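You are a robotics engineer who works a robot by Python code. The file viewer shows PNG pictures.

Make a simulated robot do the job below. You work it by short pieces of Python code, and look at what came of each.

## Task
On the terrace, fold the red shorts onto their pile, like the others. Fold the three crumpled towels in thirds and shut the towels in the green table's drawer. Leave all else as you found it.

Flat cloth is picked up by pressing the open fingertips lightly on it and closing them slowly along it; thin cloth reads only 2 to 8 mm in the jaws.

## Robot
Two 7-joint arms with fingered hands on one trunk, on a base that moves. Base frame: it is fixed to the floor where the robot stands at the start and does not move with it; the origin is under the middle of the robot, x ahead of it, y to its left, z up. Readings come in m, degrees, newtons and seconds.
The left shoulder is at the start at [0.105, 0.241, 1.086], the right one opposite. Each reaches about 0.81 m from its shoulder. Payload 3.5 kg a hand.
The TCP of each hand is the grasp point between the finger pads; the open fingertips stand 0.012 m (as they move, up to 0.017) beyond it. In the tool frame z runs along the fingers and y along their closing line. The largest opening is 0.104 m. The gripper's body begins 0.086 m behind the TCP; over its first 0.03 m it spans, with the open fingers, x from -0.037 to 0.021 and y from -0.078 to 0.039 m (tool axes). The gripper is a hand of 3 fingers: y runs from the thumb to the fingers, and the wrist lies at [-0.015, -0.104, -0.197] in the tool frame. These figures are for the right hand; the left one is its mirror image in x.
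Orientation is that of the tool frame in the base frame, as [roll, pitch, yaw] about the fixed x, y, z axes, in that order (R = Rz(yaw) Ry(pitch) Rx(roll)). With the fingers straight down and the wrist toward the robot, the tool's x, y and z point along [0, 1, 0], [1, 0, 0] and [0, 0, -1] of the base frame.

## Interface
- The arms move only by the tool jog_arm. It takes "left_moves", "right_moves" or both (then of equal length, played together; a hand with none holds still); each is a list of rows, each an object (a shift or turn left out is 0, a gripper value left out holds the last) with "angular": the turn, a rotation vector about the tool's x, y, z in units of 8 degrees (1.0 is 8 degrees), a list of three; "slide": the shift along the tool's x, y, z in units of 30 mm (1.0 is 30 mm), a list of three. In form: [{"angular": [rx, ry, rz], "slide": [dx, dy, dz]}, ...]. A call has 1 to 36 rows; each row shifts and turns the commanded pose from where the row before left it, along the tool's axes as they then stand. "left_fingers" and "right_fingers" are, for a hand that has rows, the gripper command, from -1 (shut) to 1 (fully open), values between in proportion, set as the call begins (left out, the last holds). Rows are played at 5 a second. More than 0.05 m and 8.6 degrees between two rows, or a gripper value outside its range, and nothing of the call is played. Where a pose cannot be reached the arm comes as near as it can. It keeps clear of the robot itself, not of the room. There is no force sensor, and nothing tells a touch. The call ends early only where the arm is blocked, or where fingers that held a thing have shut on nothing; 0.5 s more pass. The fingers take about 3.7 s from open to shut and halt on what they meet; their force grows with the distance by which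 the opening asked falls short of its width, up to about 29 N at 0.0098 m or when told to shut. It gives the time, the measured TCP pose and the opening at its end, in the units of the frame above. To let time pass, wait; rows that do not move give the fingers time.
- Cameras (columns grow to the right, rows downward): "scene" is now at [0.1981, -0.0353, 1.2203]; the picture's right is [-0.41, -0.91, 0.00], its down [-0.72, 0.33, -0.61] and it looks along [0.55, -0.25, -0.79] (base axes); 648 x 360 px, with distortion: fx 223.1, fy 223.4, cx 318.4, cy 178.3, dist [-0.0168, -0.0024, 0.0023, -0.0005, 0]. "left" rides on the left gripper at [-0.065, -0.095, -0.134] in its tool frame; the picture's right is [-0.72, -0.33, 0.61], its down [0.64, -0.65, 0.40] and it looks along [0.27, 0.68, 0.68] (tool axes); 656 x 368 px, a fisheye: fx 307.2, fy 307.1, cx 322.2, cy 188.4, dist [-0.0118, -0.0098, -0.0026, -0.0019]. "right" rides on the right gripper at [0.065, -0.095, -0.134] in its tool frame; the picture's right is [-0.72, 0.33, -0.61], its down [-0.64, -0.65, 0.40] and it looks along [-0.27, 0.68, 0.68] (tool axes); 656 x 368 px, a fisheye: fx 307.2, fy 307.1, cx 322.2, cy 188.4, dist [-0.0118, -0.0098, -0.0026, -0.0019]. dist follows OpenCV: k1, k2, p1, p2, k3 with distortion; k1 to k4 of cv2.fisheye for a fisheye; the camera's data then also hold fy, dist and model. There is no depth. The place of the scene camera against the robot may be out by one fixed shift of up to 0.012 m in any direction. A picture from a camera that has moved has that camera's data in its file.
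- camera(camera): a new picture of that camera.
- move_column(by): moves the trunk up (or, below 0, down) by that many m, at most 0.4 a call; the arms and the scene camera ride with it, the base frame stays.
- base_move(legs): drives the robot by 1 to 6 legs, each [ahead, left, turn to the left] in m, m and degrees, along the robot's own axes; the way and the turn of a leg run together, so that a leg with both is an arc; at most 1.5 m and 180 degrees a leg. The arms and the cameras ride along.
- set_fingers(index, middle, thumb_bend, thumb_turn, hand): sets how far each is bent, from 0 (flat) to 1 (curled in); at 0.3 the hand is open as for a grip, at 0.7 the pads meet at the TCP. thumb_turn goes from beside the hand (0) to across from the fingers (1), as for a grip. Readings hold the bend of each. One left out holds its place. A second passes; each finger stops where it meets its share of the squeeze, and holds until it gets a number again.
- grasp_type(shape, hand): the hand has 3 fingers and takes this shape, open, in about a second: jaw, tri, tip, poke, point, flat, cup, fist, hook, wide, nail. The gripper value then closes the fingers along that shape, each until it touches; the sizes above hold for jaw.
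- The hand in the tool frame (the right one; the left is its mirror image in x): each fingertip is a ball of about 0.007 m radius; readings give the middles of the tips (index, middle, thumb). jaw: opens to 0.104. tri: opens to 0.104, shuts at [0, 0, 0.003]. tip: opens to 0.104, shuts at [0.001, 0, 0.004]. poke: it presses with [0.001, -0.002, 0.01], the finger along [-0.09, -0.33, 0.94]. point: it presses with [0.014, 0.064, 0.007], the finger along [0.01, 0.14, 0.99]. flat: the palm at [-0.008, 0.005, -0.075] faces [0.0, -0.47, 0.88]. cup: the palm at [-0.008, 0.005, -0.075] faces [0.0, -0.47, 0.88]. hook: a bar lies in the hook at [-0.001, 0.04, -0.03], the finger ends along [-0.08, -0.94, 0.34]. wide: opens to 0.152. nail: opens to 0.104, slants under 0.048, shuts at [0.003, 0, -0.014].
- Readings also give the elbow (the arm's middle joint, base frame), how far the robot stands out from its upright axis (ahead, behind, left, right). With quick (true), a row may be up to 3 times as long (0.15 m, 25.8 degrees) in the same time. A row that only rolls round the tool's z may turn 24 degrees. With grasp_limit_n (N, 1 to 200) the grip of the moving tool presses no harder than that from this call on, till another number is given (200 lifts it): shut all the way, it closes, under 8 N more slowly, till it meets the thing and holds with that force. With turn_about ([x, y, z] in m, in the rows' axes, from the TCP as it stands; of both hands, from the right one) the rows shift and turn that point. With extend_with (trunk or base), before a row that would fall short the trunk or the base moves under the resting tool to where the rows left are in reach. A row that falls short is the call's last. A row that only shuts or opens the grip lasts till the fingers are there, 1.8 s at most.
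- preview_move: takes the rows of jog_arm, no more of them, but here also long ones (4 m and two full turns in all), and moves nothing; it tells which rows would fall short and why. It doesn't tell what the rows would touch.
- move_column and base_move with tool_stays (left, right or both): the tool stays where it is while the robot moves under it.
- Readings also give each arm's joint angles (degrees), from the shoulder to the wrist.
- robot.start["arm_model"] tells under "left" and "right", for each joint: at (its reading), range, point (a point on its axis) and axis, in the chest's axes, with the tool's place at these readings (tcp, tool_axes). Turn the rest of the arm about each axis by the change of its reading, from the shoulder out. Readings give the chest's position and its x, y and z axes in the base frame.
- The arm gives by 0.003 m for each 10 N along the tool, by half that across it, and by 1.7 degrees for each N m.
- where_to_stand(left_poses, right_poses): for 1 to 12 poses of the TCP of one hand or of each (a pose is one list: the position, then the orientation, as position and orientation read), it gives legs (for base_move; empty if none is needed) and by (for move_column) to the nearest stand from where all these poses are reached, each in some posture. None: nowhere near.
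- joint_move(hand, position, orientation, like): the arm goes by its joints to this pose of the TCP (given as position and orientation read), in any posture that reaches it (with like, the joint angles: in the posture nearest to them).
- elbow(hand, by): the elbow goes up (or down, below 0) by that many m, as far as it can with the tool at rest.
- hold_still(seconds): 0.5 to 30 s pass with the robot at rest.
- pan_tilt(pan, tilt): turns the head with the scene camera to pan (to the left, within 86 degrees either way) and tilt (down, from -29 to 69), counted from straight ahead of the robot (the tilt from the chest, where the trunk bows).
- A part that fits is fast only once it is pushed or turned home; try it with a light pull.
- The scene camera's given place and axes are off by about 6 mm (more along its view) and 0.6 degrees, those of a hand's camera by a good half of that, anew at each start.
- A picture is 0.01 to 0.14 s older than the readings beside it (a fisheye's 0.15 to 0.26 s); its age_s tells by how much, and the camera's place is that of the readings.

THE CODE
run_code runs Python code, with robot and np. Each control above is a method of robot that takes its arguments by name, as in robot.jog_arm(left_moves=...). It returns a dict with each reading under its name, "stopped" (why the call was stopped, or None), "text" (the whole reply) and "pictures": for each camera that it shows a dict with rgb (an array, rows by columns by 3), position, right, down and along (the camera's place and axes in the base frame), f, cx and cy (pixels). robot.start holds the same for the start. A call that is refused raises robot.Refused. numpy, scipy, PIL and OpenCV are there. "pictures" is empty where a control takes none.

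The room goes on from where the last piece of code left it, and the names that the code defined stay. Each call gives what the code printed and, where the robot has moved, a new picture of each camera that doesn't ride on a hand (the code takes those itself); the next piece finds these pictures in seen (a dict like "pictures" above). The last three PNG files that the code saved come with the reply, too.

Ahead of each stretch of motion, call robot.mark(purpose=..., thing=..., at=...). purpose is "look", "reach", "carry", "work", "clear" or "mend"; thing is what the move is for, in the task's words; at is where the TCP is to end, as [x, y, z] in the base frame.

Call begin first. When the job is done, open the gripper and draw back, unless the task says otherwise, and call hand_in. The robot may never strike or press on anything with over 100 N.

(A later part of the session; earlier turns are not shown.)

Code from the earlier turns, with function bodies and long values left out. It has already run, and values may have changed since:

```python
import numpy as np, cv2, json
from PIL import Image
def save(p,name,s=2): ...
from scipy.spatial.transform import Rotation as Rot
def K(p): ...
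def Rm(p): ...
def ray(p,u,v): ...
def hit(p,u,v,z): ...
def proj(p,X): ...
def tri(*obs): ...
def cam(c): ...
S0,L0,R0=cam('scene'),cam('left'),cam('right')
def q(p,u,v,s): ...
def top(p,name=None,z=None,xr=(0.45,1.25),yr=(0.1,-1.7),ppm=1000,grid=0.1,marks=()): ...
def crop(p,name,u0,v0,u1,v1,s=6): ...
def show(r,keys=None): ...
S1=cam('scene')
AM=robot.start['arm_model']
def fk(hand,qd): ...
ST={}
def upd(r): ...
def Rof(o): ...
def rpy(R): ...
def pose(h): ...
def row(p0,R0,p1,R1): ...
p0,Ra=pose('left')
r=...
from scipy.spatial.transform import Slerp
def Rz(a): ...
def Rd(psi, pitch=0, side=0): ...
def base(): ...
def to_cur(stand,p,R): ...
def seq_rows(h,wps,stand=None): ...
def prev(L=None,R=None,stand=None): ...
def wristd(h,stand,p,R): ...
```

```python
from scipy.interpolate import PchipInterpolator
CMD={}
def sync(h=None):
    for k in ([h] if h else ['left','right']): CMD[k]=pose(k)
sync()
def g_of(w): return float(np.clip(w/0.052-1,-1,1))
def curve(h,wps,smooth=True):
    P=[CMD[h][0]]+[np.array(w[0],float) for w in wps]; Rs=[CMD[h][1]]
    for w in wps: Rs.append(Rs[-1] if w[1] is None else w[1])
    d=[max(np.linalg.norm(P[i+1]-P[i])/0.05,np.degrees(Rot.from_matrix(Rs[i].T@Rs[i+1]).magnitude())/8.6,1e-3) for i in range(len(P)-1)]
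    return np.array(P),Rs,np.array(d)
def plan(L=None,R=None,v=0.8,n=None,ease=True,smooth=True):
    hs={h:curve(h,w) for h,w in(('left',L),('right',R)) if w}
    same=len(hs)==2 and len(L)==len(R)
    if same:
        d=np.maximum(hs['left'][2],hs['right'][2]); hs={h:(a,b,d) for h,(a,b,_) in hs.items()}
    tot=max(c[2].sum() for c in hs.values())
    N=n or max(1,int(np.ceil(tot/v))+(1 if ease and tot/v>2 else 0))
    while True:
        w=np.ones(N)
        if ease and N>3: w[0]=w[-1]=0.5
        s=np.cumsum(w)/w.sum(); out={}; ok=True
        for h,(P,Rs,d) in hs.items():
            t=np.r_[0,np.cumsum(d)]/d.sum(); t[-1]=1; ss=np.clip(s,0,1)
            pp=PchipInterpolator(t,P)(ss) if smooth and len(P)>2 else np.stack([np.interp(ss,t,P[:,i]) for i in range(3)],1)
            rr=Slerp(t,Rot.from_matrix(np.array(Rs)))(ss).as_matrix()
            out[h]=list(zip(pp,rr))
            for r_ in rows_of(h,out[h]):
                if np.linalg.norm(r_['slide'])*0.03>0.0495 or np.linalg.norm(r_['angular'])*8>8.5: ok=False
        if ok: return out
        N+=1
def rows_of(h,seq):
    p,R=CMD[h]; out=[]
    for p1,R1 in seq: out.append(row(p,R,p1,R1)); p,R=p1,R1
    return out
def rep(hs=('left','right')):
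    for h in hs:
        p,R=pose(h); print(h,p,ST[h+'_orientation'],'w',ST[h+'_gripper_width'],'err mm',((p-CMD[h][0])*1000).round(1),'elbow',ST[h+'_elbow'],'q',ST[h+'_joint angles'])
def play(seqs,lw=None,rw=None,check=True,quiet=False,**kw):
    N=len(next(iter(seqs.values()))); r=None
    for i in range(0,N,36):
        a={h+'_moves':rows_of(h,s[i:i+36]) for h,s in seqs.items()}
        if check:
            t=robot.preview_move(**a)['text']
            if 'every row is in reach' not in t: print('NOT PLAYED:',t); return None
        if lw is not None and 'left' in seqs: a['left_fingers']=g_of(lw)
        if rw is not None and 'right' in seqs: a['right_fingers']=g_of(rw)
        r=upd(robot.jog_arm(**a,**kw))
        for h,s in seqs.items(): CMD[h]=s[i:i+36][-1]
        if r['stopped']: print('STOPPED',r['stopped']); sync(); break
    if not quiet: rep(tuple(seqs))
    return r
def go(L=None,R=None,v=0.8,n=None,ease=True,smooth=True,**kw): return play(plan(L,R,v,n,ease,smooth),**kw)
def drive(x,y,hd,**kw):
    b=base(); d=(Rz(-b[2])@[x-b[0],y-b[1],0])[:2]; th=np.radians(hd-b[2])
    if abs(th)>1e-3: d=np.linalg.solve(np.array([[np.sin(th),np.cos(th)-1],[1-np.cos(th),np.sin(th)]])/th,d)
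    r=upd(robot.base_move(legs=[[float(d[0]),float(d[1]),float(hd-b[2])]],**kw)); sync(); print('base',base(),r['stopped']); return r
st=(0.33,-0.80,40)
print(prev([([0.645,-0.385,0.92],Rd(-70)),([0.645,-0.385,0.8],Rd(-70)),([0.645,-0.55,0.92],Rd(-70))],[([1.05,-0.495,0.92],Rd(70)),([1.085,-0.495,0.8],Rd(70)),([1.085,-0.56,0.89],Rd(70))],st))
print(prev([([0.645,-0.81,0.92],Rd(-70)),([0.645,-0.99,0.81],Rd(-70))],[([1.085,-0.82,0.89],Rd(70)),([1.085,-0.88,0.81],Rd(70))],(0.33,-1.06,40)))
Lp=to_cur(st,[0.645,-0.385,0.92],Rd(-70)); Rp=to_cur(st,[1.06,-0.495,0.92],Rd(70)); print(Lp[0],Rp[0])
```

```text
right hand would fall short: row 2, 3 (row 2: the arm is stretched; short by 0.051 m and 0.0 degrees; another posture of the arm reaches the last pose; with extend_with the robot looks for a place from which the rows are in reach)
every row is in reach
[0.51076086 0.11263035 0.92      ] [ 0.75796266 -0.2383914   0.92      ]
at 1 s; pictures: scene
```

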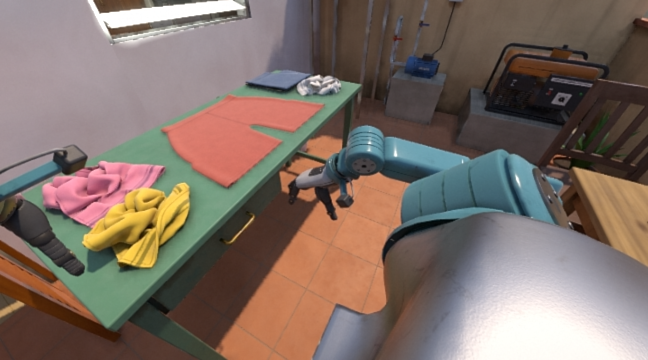

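```python
st=(0.34,-0.75,42)
print(wristd('right',st,[1.085,-0.495,0.8],Rd(70)),wristd('right',(0.34,-1.05,42),[1.085,-0.88,0.8],Rd(70)))
t1=prev([([0.645,-0.385,0.92],Rd(-70)),([0.645,-0.385,0.8],Rd(-70)),([0.645,-0.55,0.92],Rd(-70))],[([1.05,-0.495,0.92],Rd(70)),([1.085,-0.495,0.8],Rd(70)),([1.085,-0.56,0.89],Rd(70))],st)
t2=prev([([0.645,-0.81,0.92],Rd(-70)),([0.645,-0.99,0.81],Rd(-70))],[([1.085,-0.82,0.89],Rd(70)),([1.085,-0.88,0.81],Rd(70))],(0.34,-1.05,42))
print(t1,t2)
if t1==t2=='every row is in reach':
    Lp=to_cur(st,[0.645,-0.385,0.92],Rd(-70)); Rp=to_cur(st,[1.06,-0.495,0.92],Rd(70))
    robot.mark(purpose='reach',thing='red shorts (left waist and hem corners)',at=[1.06,-0.495,0.92])
    r=go(L=[([0.54,0.02,0.95],Rd(-45)),Lp],R=[([0.43,-0.36,0.92],Rd(8)),Rp],lw=0.046,rw=0.046)
    if r and not r['stopped']:
        print(ST['left_fingertips'],ST['right_fingertips'],ST['stands out'])
```

```text
0.557 0.523
every row is in reach every row is in reach
NOT PLAYED: right hand would fall short: row 2 (row 2: joint 4 at its end (1 is at the shoulder); short by 0.025 m and 1.0 degrees; another posture of the arm reaches the last pose; with extend_with the robot looks for a place from which the rows are in reach)
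left fingertips at the last pose, as now bent (base frame): [[0.446, 0.013, 0.917], [0.462, 0.005, 0.916], [0.496, 0.119, 0.918]]
right fingertips at the last pose, as now bent (base frame): [[0.757, -0.262, 0.917], [0.766, -0.277, 0.916], [0.656, -0.323, 0.918]]
at 1 s; pictures: scene
```

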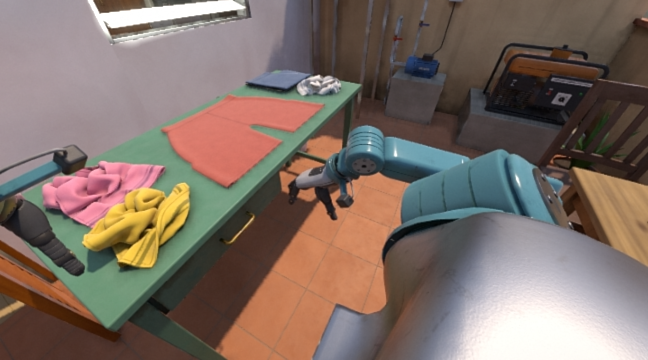

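```python
r=go(L=[([0.53,0.0,0.95],Rd(-45)),Lp],R=[([0.47,-0.385,0.88],Rd(8)),Rp],lw=0.046,rw=0.046)
if r and not r['stopped']:
    print(ST['left_fingertips'],ST['right_fingertips'],ST['stands out'])
    drive(*st); rep()
    upd(robot.pan_tilt(pan=-42,tilt=50))
    S2,L2,R2=cam('scene'),cam('left'),cam('right')
    save(S2,'s.png',3); save(L2,'l.png'); save(R2,'r.png')
```

```text
left [0.4734 0.0642 0.9204] [-179.9, -0.2, -22.0] w 0.0453 err mm [-0.2 -0.2  0.4] elbow [0.372, 0.372, 1.03] q [88.8, 30.6, -63.6, 96.1, 106.6, -85.0, -47.8]
right [ 0.7078 -0.2949  0.9197] [-180.0, -0.1, 118.2] w 0.0453 err mm [-0.6  0.2 -0.3] elbow [0.35, -0.406, 1.152] q [-58.2, 142.1, 58.3, 59.4, 123.7, -44.7, -17.9]
[[-0.0061, 0.0292, 0.0039], [0.012, 0.0293, 0.0037], [-0.0003, -0.0312, 0.0025]] [[0.0064, 0.0301, 0.0043], [-0.0112, 0.0301, 0.005], [-0.0003, -0.0308, 0.0033]] [0.77, 0.24, 0.44, 0.48]
base [ 0.3416 -0.7436 42.3   ] None
left [ 0.6462 -0.379   0.9203] [-179.9, -0.2, 20.6] w 0.0453 err mm [0. 0. 0.] elbow [0.363, -0.222, 1.03] q [88.9, 30.5, -63.6, 96.0, 106.6, -85.0, -47.7]
right [ 1.0614 -0.4853  0.9198] [179.9, 0.0, 160.7] w 0.0453 err mm [0. 0. 0.] elbow [0.873, -0.81, 1.152] q [-58.1, 142.0, 58.2, 59.6, 123.6, -44.6, -17.7]
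at 11 s; pictures: scene, s.png, l.png, r.png
```

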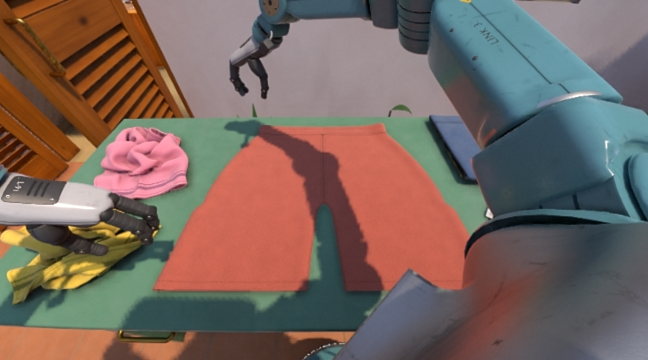

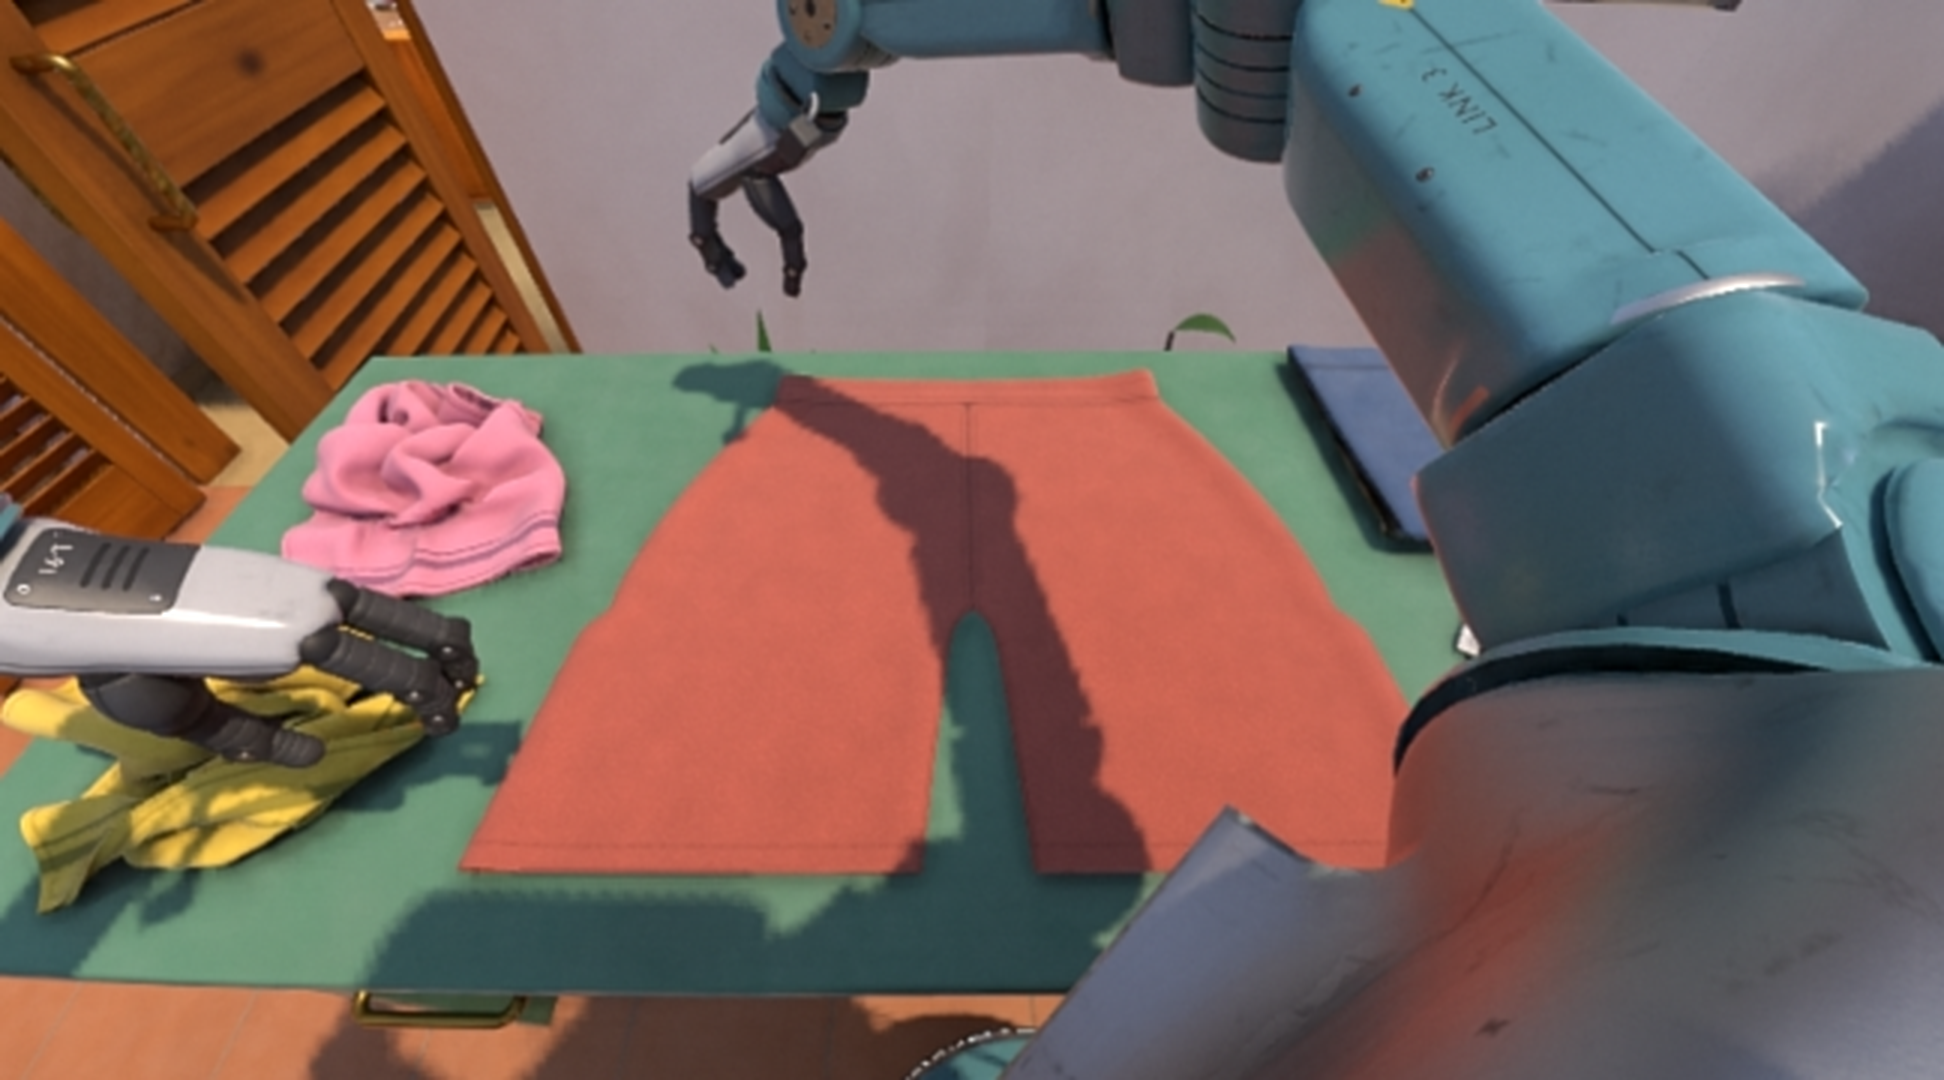

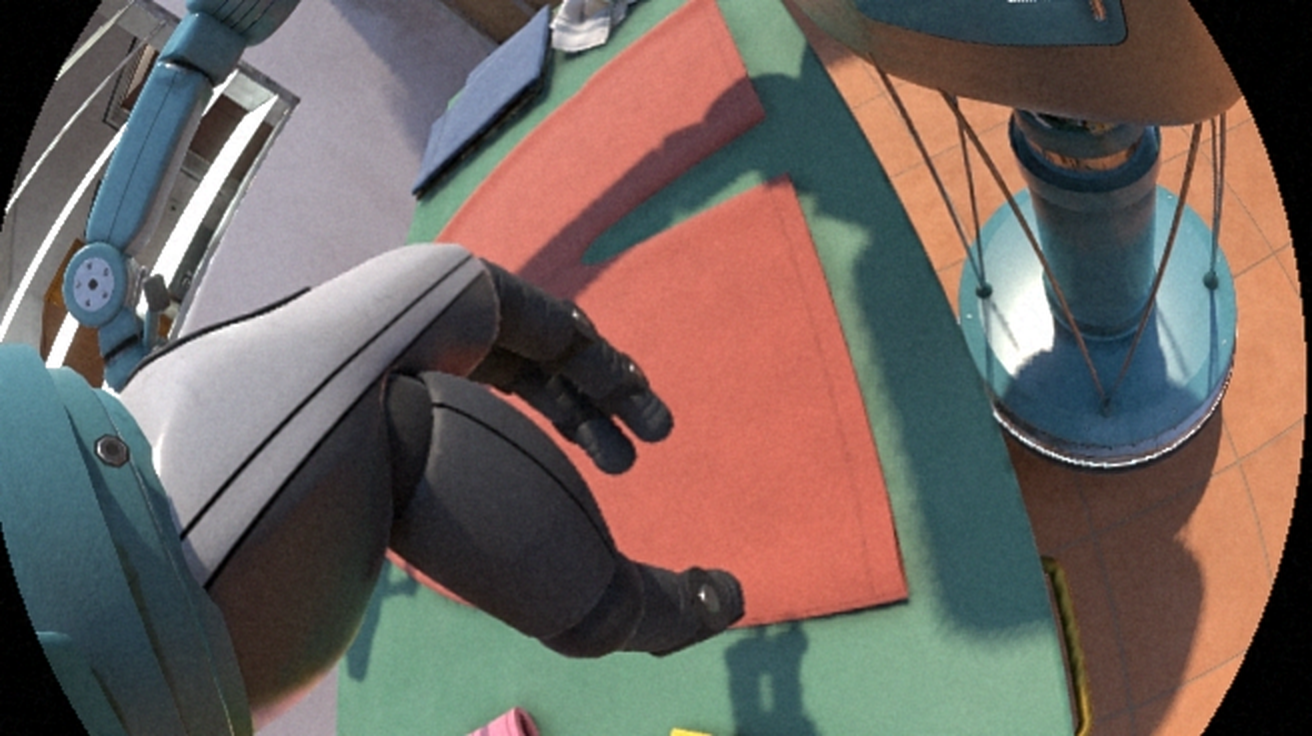

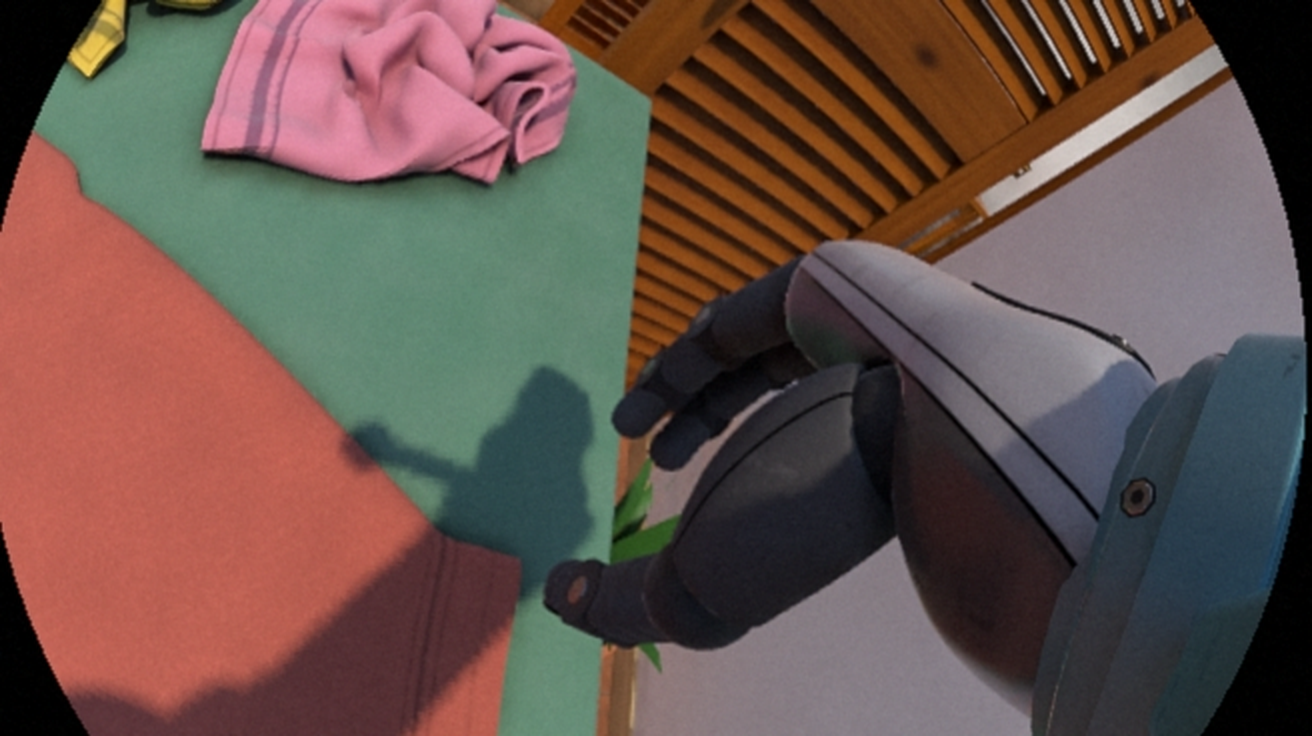

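```python
def tips(h):
    p,R=pose(h); return p+np.array(ST[h+'_fingertips'])@R.T
def draw(p,name,pts=(),s=3,box=None,col=(0,255,255),labels=None):
    im=np.array(Image.fromarray(p['rgb']).resize((p['rgb'].shape[1]*s,p['rgb'].shape[0]*s),Image.BICUBIC))
    if len(pts):
        for i,uv in enumerate(proj(p,pts)):
            c=tuple(((uv+.5)*s).astype(int).tolist()); cv2.circle(im,c,4,col,1)
            if labels: cv2.putText(im,str(labels[i]),(c[0]+5,c[1]-5),0,0.5,col,1)
    if box: im=im[box[1]*s:box[3]*s,box[0]*s:box[2]*s]
    Image.fromarray(im).save(name)
print('hem L',tri(q(S2,459,869,3),q(L2,907,599,2)),tri(q(L0,1184,164,2),q(L2,907,599,2),q(R0,712,134,2)))
print('hem inner L',tri(q(S2,920,873,3),q(L2,789,173,2),q(S0,1299,319,3)))
print('hem inner R',tri(q(S2,1038,873,3),q(L2,765,119,2),q(S0,1354,303,3)))
print('waist L',tri(q(S2,781,376,3),q(R2,520,559,2),q(S0,982,161,3)))
print('table BL',tri(q(S2,372,355,3),q(R2,651,98,2),q(L0,552,180,2)))
print('pink c',tri(q(R2,203,151,2),q(L0,912,43,2),q(R0,752,32,2)))
top(S2,'t.png',xr=(0.5,1.2),yr=(0.05,-1.15),ppm=1500,grid=0.05)
a=top(L2,'tl.png',xr=(0.52,0.85),yr=(-0.25,-0.75),ppm=2000,grid=0.05); b=top(R2,'tr.png',xr=(0.87,1.2),yr=(-0.25,-0.7),ppm=2000,grid=0.05)
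Image.fromarray(np.hstack([np.array(Image.open('tl.png')),np.array(Image.open('tr.png'))])).save('t2.png')
draw(S2,'d.png',np.vstack([tips('left'),tips('right')]),s=5,box=(40,40,340,280))
Image.open('t.png').save('t3.png')
```

```text
hem L (array([ 0.619 , -0.3555,  0.7771]), [0.0019, 0.0019]) (array([ 0.6131, -0.3569,  0.7864]), [0.0024, 0.0034, 0.0014])
hem inner L (array([ 0.6201, -0.6418,  0.7829]), [0.0012, 0.0036, 0.0027])
hem inner R (array([ 0.62  , -0.7151,  0.784 ]), [0.0016, 0.0049, 0.0058])
waist L (array([ 1.0875, -0.4777,  0.7994]), [0.0016, 0.0016, 0.0014])
table BL (array([1.1467, 0.006 , 0.781 ]), [0.006, 0.0039, 0.0027])
pink c (array([ 0.8569, -0.3303,  0.7903]), [0.0018, 0.0025, 0.0022])
at 11 s; pictures: t2.png, d.png, t3.png
```

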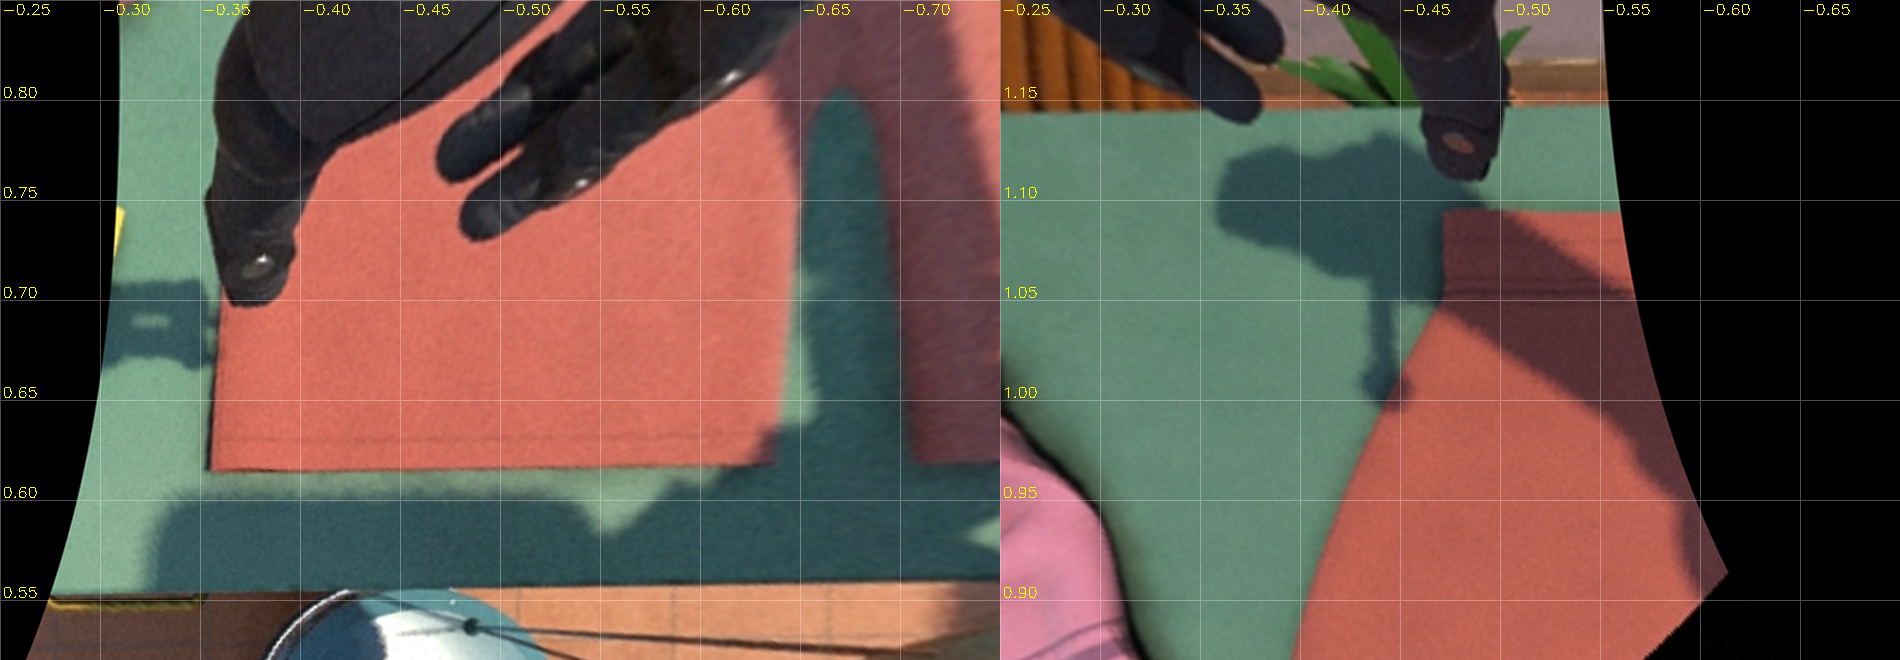

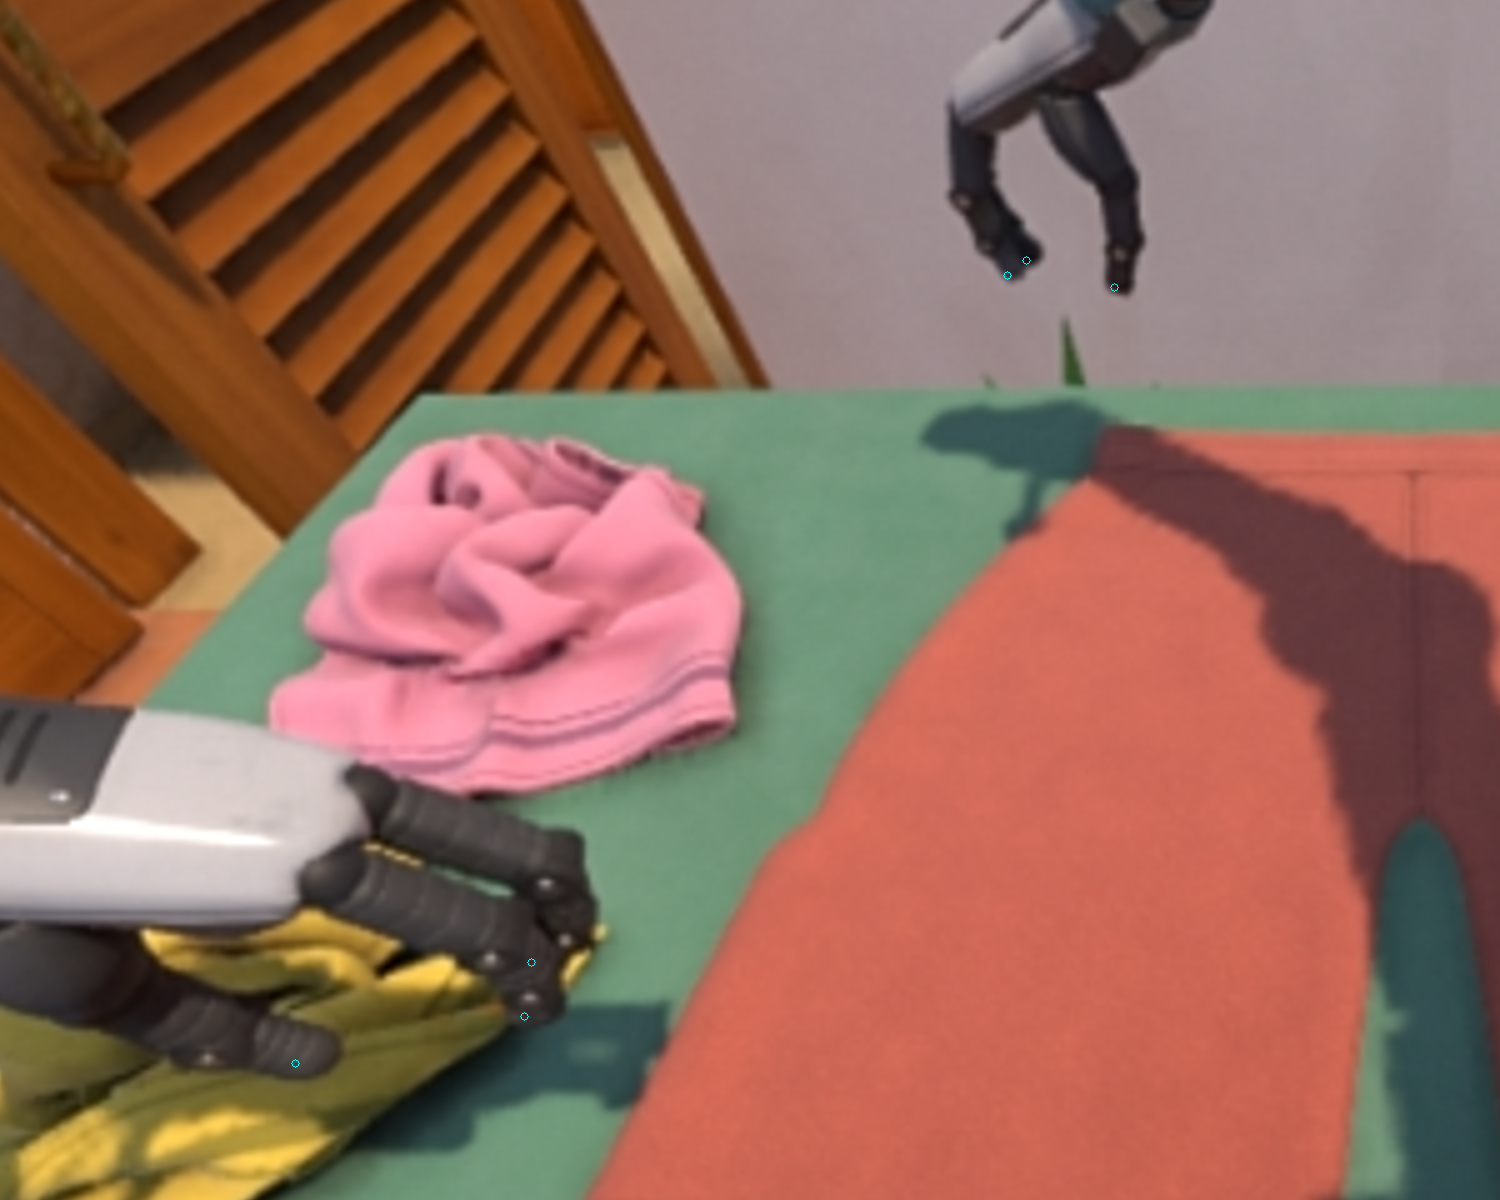

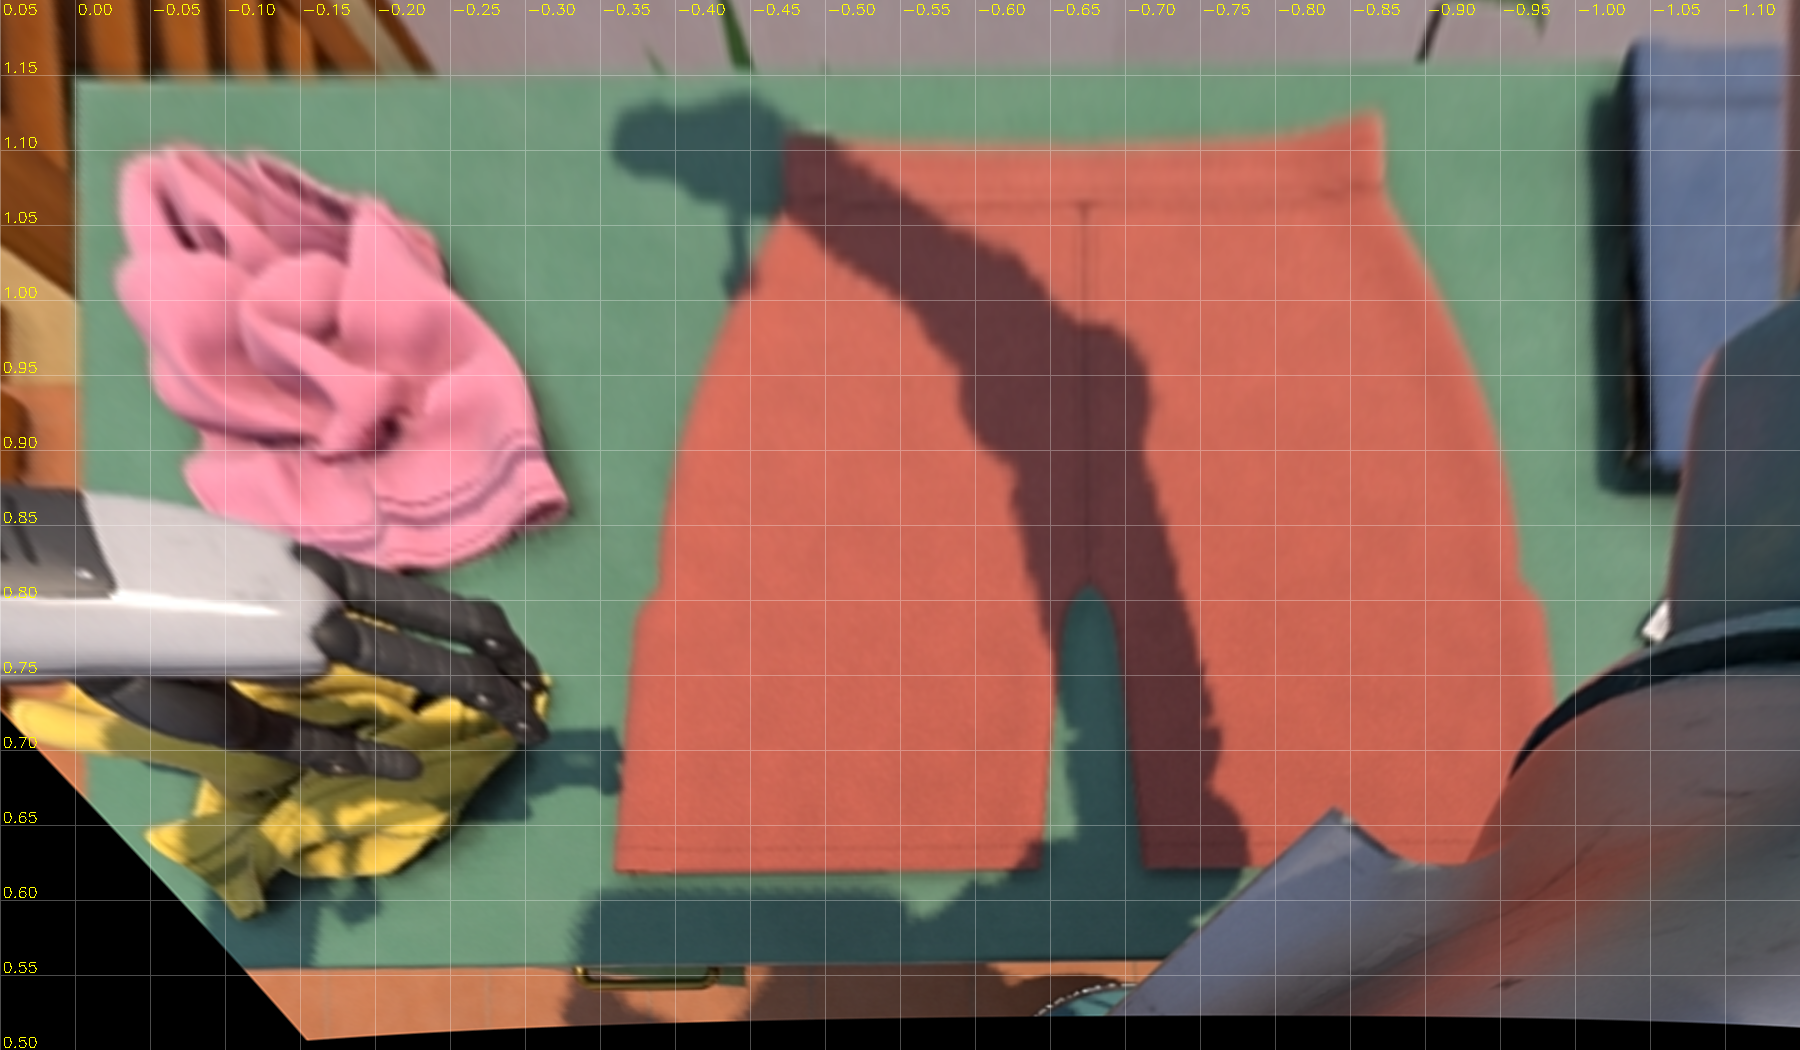

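```python
robot.mark(purpose='reach',thing='red shorts (left waist and hem corners)',at=[1.066,-0.488,0.793])
PL=np.array([0.643,-0.369]); PR=np.array([1.066,-0.489])
r=go(L=[([*PL,0.84],Rd(-82)),([*PL,0.803],Rd(-82))],R=[([*PR,0.84],Rd(80)),([*PR,0.803],Rd(80))],v=0.6)
def two(name='h.png'):
    a,b=cam('left'),cam('right')
    im=np.vstack([a['rgb'],b['rgb']]); Image.fromarray(im).resize((im.shape[1]*2,im.shape[0]*2),Image.LANCZOS).save(name); return a,b
L3,R3=two()
print(tips('left'),tips('right'),ST['chest position'])
```

```text
NOT PLAYED: right hand would fall short: row 4, 5 (row 4: joint 1, 2 at its end (1 is at the shoulder); short by 0.01 m and 0.0 degrees; another posture of the arm reaches the last pose; with extend_with the robot looks for a place from which the rows are in reach)
left fingertips at the last pose, as now bent (base frame): [[0.641, -0.4, 0.799], [0.658, -0.397, 0.799], [0.639, -0.338, 0.8]]
right fingertips at the last pose, as now bent (base frame): [[1.065, -0.459, 0.799], [1.082, -0.461, 0.799], [1.061, -0.52, 0.8]]
[[ 0.65127435 -0.40886789  0.91632777]
 [ 0.66825158 -0.40259378  0.91659078]
 [ 0.6354482  -0.35029345  0.91785343]] [[ 1.06581062 -0.45526926  0.91545254]
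 [ 1.08242192 -0.46108516  0.91475254]
 [ 1.05200522 -0.51496274  0.91634625]] [0.4037, -0.6893, 1.0921]
at 11 s; pictures: scene, h.png
```

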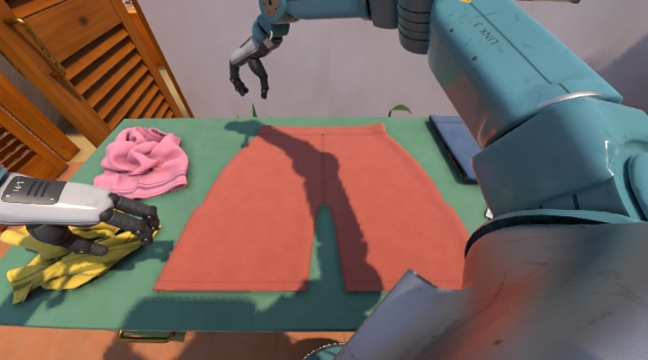

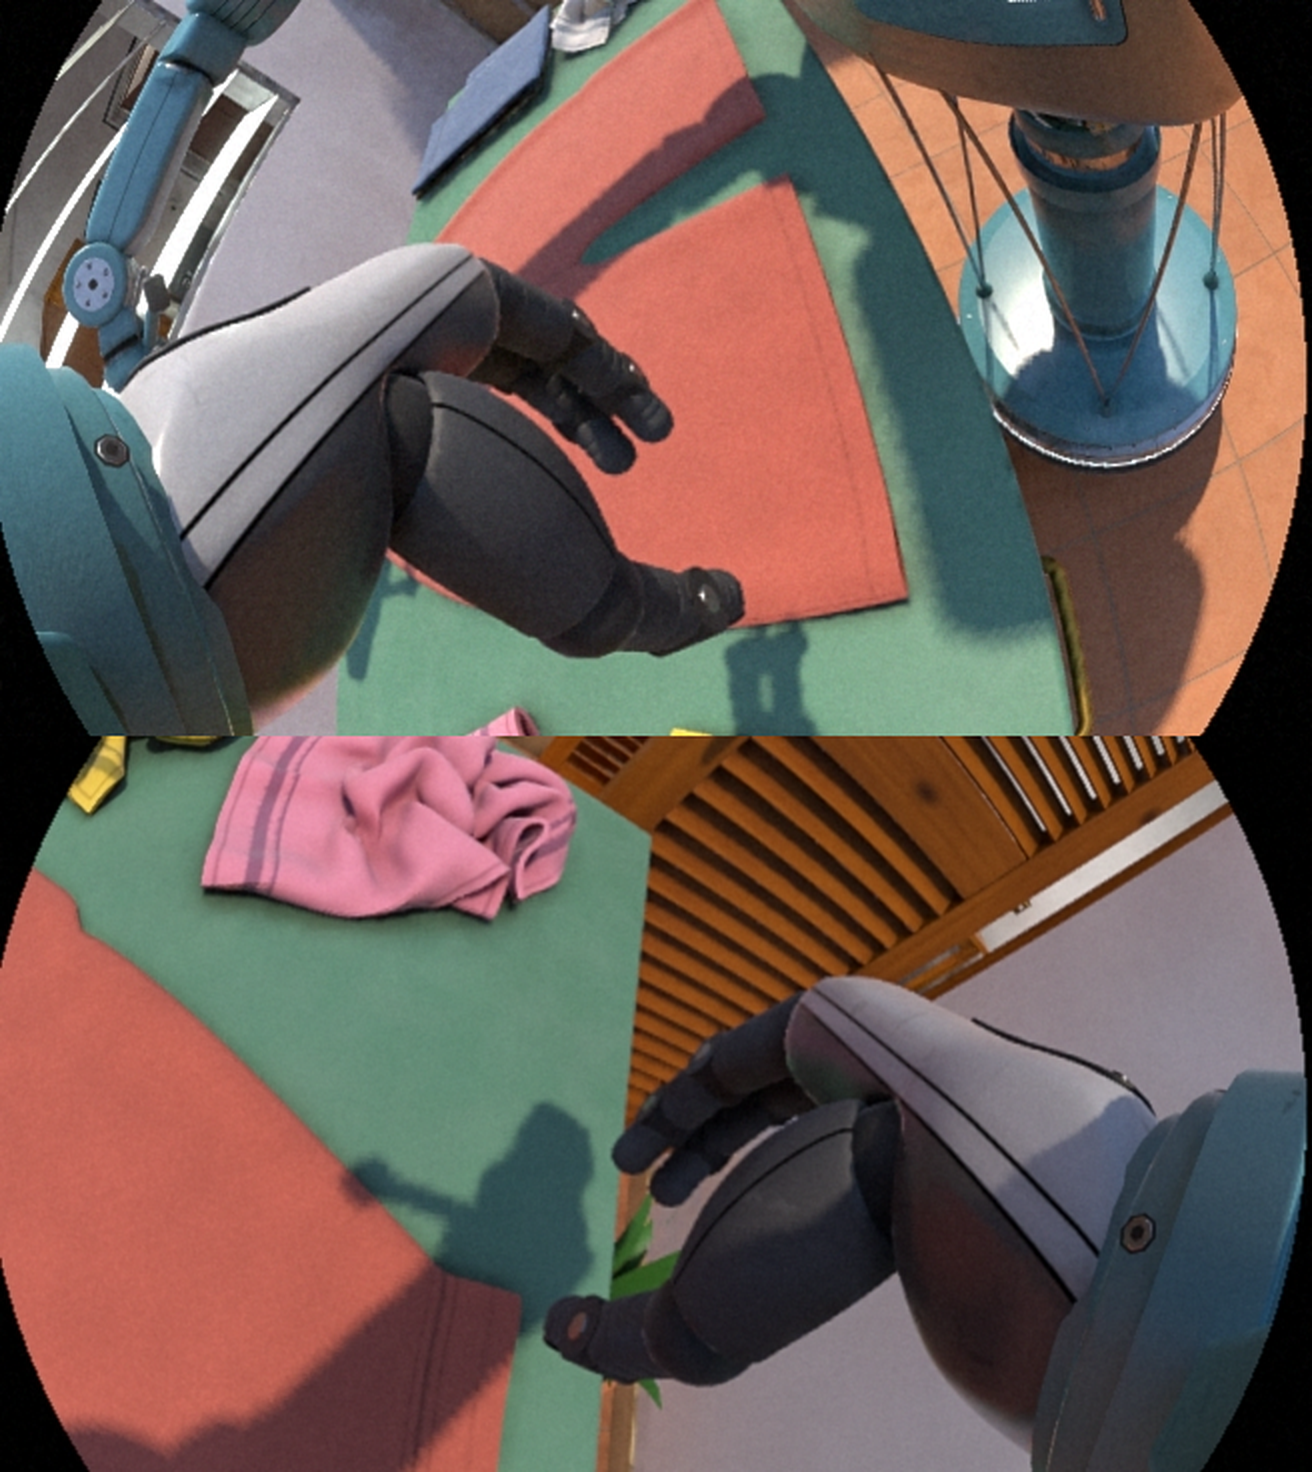

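```python
from scipy.optimize import least_squares
def chest():
    return np.array(ST['chest position']),np.array(ST['chest axes']).T
def ik(h,p,R,q0,w=0.002,cp=None,margin=3):
    c,Rc=cp or chest(); pl=Rc.T@(np.array(p)-c); Rl=Rc.T@R; rg=np.array(AM[h]['range']); q0=np.clip(np.array(q0,float),rg[:,0]+margin+.01,rg[:,1]-margin-.01)
    def f(x):
        a,b,_,_=fk(h,x); return np.r_[(a-pl),0.3*Rot.from_matrix(Rl.T@b).as_rotvec(),w*np.radians(x-q0)]
    s=least_squares(f,q0,bounds=(rg[:,0]+margin,rg[:,1]-margin),x_scale=50)
    a,b,pts,_=fk(h,s.x)
    return s.x.round(1),round(float(np.linalg.norm(s.fun[:6])),4),(c+Rc@pts[3]).round(3)
qr=ST['right_joint angles']
for psi in (80,70,60,50):
    print(psi,ik('right',[*PR,0.79],Rd(psi),qr),ik('right',[*PR,0.79],Rd(psi),[95,20,-70,50,60,-80,30]))
    print('   ',prev(R=[([*PR,0.86],Rd(psi)),([*PR,0.79],Rd(psi))]))
print(ST['chest axes'],ST['trunk travel left (down, up)'])
```

```text
80 (array([-63. , 144. ,  38.8,  62.3, 156.3, -26.8, -50.3]), 0.0275, array([ 0.877, -0.802,  1.124])) (array([ 79.7,  32.5, -53.6,  46. ,  80.7, -60.3, -36.2]), 0.0, array([ 0.862, -0.789,  0.994]))
    right hand would fall short: row 2 (row 2: joint 1, 2 at its end (1 is at the shoulder); short by 0.036 m and 0.0 degrees; another posture of the arm reaches the last pose; with extend_with the robot looks for a place from which the rows are in reach)
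70 (array([-63. , 144. ,  39.9,  64.8, 140.4, -22.2, -27.4]), 0.0198, array([ 0.877, -0.802,  1.125])) (array([ 79.2,  36.2, -58.9,  54.7,  75.5, -55.5, -17.8]), 0.0, array([ 0.865, -0.807,  0.994]))
    right hand would fall short: row 2 (row 2: joint 1, 2 at its end (1 is at the shoulder); short by 0.012 m and 0.0 degrees; another posture of the arm reaches the last pose; with extend_with the robot looks for a place from which the rows are in reach)
60 (array([-63. , 144. ,  41.4,  67.6, 116.8, -20.5,   3.1]), 0.0149, array([ 0.877, -0.802,  1.125])) (array([ 80. ,  38.4, -64. ,  60.9,  68.2, -53.1,   1. ]), 0.0, array([ 0.868, -0.817,  0.997]))
    every row is in reach
50 (array([-63. , 144. ,  43. ,  70.6,  93.3, -23.2,  33.5]), 0.0133, array([ 0.877, -0.801,  1.126])) (array([ 80.7,  39.1, -67.2,  65.1,  59.6, -53.9,  18.8]), 0.0, array([ 0.869, -0.82 ,  1.   ]))
    every row is in reach
[[0.7161, 0.6567, -0.2365], [-0.6759, 0.737, 0.0], [0.1743, 0.1598, 0.9716]] [-0.186, 0.568]
at 11 s; pictures: scene
```

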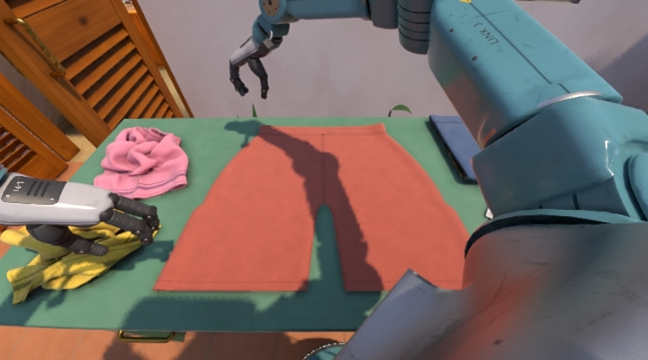

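```python
def chest_at(stand):
    c,Rc=chest(); b=base(); Rr=Rz(stand[2]-b[2])
    return Rr@(c-[b[0],b[1],0])+[stand[0],stand[1],0],Rr@Rc
for s in [(0.34,-0.72,46),(0.34,-0.72,50),(0.34,-0.70,48),(0.34,-0.74,52),(0.345,-0.70,52)]:
    print(s,ik('right',[*PR,0.79],Rd(78),qr,cp=chest_at(s)),prev([([*PL,0.86],Rd(-82)),([*PL,0.79],Rd(-82)),([0.643,-0.53,0.91],Rd(-75))],[([*PR,0.86],Rd(78)),([*PR,0.79],Rd(78)),([1.066,-0.56,0.88],Rd(78))],s))
for s in [(0.34,-1.0,50),(0.34,-1.03,45),(0.34,-1.05,50),(0.34,-1.05,42)]:
    print(s,ik('right',[1.07,-0.86,0.81],Rd(78),qr,cp=chest_at(s)),prev([([0.645,-0.81,0.92],Rd(-70)),([0.645,-0.99,0.81],Rd(-60))],[([1.07,-0.80,0.89],Rd(78)),([1.07,-0.86,0.81],Rd(78))],s))
```

```text
(0.34, -0.72, 46) (array([-63. , 139.4,  35.5,  60.3, 161. , -29.1, -54.1]), 0.0011, array([ 0.883, -0.769,  1.12 ])) every row is in reach
(0.34, -0.72, 50) (array([-63. , 129.3,  41.5,  65.4, 146.4, -29.2, -46.2]), 0.0001, array([ 0.893, -0.78 ,  1.114])) every row is in reach
(0.34, -0.7, 48) (array([-63. , 129.7,  41.8,  66.1, 146.6, -29.5, -47.5]), 0.0001, array([ 0.89 , -0.778,  1.114])) every row is in reach
(0.34, -0.74, 52) (array([-63. , 129.1,  41. ,  64.4, 146.7, -28.9, -45.3]), 0.0001, array([ 0.895, -0.782,  1.113])) every row is in reach
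(0.345, -0.7, 52) (array([-63. , 119.3,  47.2,  72.5, 132.1, -30.1, -38.7]), 0.0, array([ 0.9  , -0.791,  1.107])) every row is in reach
(0.34, -1.0, 50) (array([-63. , 109.6,  55.2,  76.5, 124.5, -37.8, -40.1]), 0.0, array([ 0.883, -1.158,  1.1  ])) left hand would fall short: row 2 (row 2: the arm would meet the robot's body; short by 0.066 m and 3.0 degrees; the last pose is in reach with the trunk moved by 0.1 m; with extend_with the robot looks for a place from which the rows are in reach)
(0.34, -1.03, 45) (array([-63. , 126.2,  48.8,  68.2, 137.6, -34.4, -44.2]), 0.0, array([ 0.885, -1.152,  1.114])) left hand would fall short: row 2 (row 2: the arm would meet the robot's body; short by 0.037 m and 2.0 degrees; the last pose is in reach with the trunk moved by 0.05 m; with extend_with the robot looks for a place from which the rows are in reach)
(0.34, -1.05, 50) (array([-63. , 118.8,  51.6,  71.3, 129.9, -34.9, -39. ]), 0.0, array([ 0.892, -1.162,  1.108])) left hand would fall short: row 2 (row 2: the arm would meet the robot's body; short by 0.016 m and 1.0 degrees; the last pose is in reach with the trunk moved by 0.05 m; with extend_with the robot looks for a place from which the rows are in reach)
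(0.34, -1.05, 42) (array([-63. , 137.8,  42.4,  61.1, 151.5, -33.5, -50.5]), 0.0001, array([ 0.879, -1.142,  1.121])) left hand would fall short: row 2 (row 2: the arm would meet the robot's body; short by 0.016 m and 1.0 degrees; the last pose is in reach with the trunk moved by 0.05 m; with extend_with the robot looks for a place from which the rows are in reach)
at 11 s; pictures: scene
```

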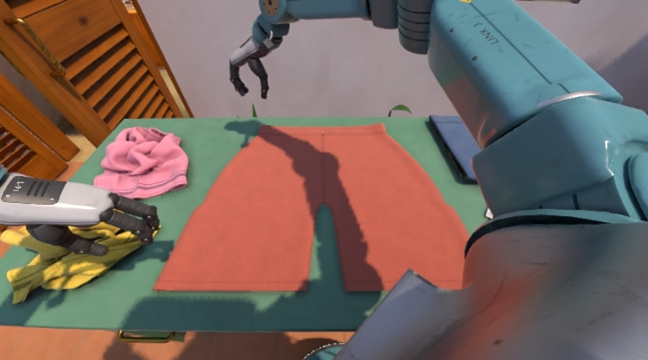

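```python
for s in [(0.34,-1.05,48),(0.34,-1.08,48),(0.34,-1.06,45)]:
    print(s,ik('right',[1.07,-0.86,0.81],Rd(78),qr,cp=chest_at(s))[:2],prev([([0.645,-0.81,0.92],Rd(-82)),([0.645,-0.99,0.80],Rd(-85))],[([1.07,-0.80,0.89],Rd(78)),([1.07,-0.86,0.81],Rd(78))],s))
drive(0.34,-0.735,50.5,tool_stays='both')
r=go(L=[([*PL,0.84],Rd(-82)),([*PL,0.803],Rd(-82))],R=[([*PR,0.84],Rd(78)),([*PR,0.803],Rd(78))],v=0.6)
L3,R3=two()
print(tips('left'),tips('right'),ST['chest position'])
```

```text
(0.34, -1.05, 48) (array([-63. , 123.3,  49.8,  69.1, 134.2, -34.3, -41.1]), 0.0) every row is in reach
(0.34, -1.08, 48) (array([-63. , 129.7,  46.3,  64.5, 140.9, -33.1, -43. ]), 0.0001) every row is in reach
(0.34, -1.06, 45) (array([-63. , 132.5,  45.2,  63.8, 144.4, -33.3, -46. ]), 0.0001) every row is in reach
base [ 0.341  -0.7382 50.6   ] None
left [ 0.643  -0.3688  0.8026] [-179.8, 0.1, 8.3] w 0.0453 err mm [ 0.   0.2 -0.4] elbow [0.364, -0.26, 0.979] q [80.9, 13.3, -70.6, 75.3, 100.5, -87.0, -74.3]
right [ 1.0661 -0.4889  0.8035] [-180.0, 0.3, 167.8] w 0.0453 err mm [0.1 0.1 0.5] elbow [0.893, -0.795, 1.104] q [-66.5, 127.7, 52.4, 64.6, 132.4, -33.3, -36.7]
[[ 0.6411702  -0.39856209  0.79860875]
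 [ 0.65909547 -0.39604884  0.79877681]
 [ 0.63819387 -0.33796226  0.80020945]] [[ 1.06622751 -0.45813208  0.79916655]
 [ 1.08343337 -0.46185212  0.79855871]
 [ 1.05990131 -0.51907146  0.80020162]] [0.393, -0.6712, 1.0915]
at 15 s; pictures: scene, h.png
```

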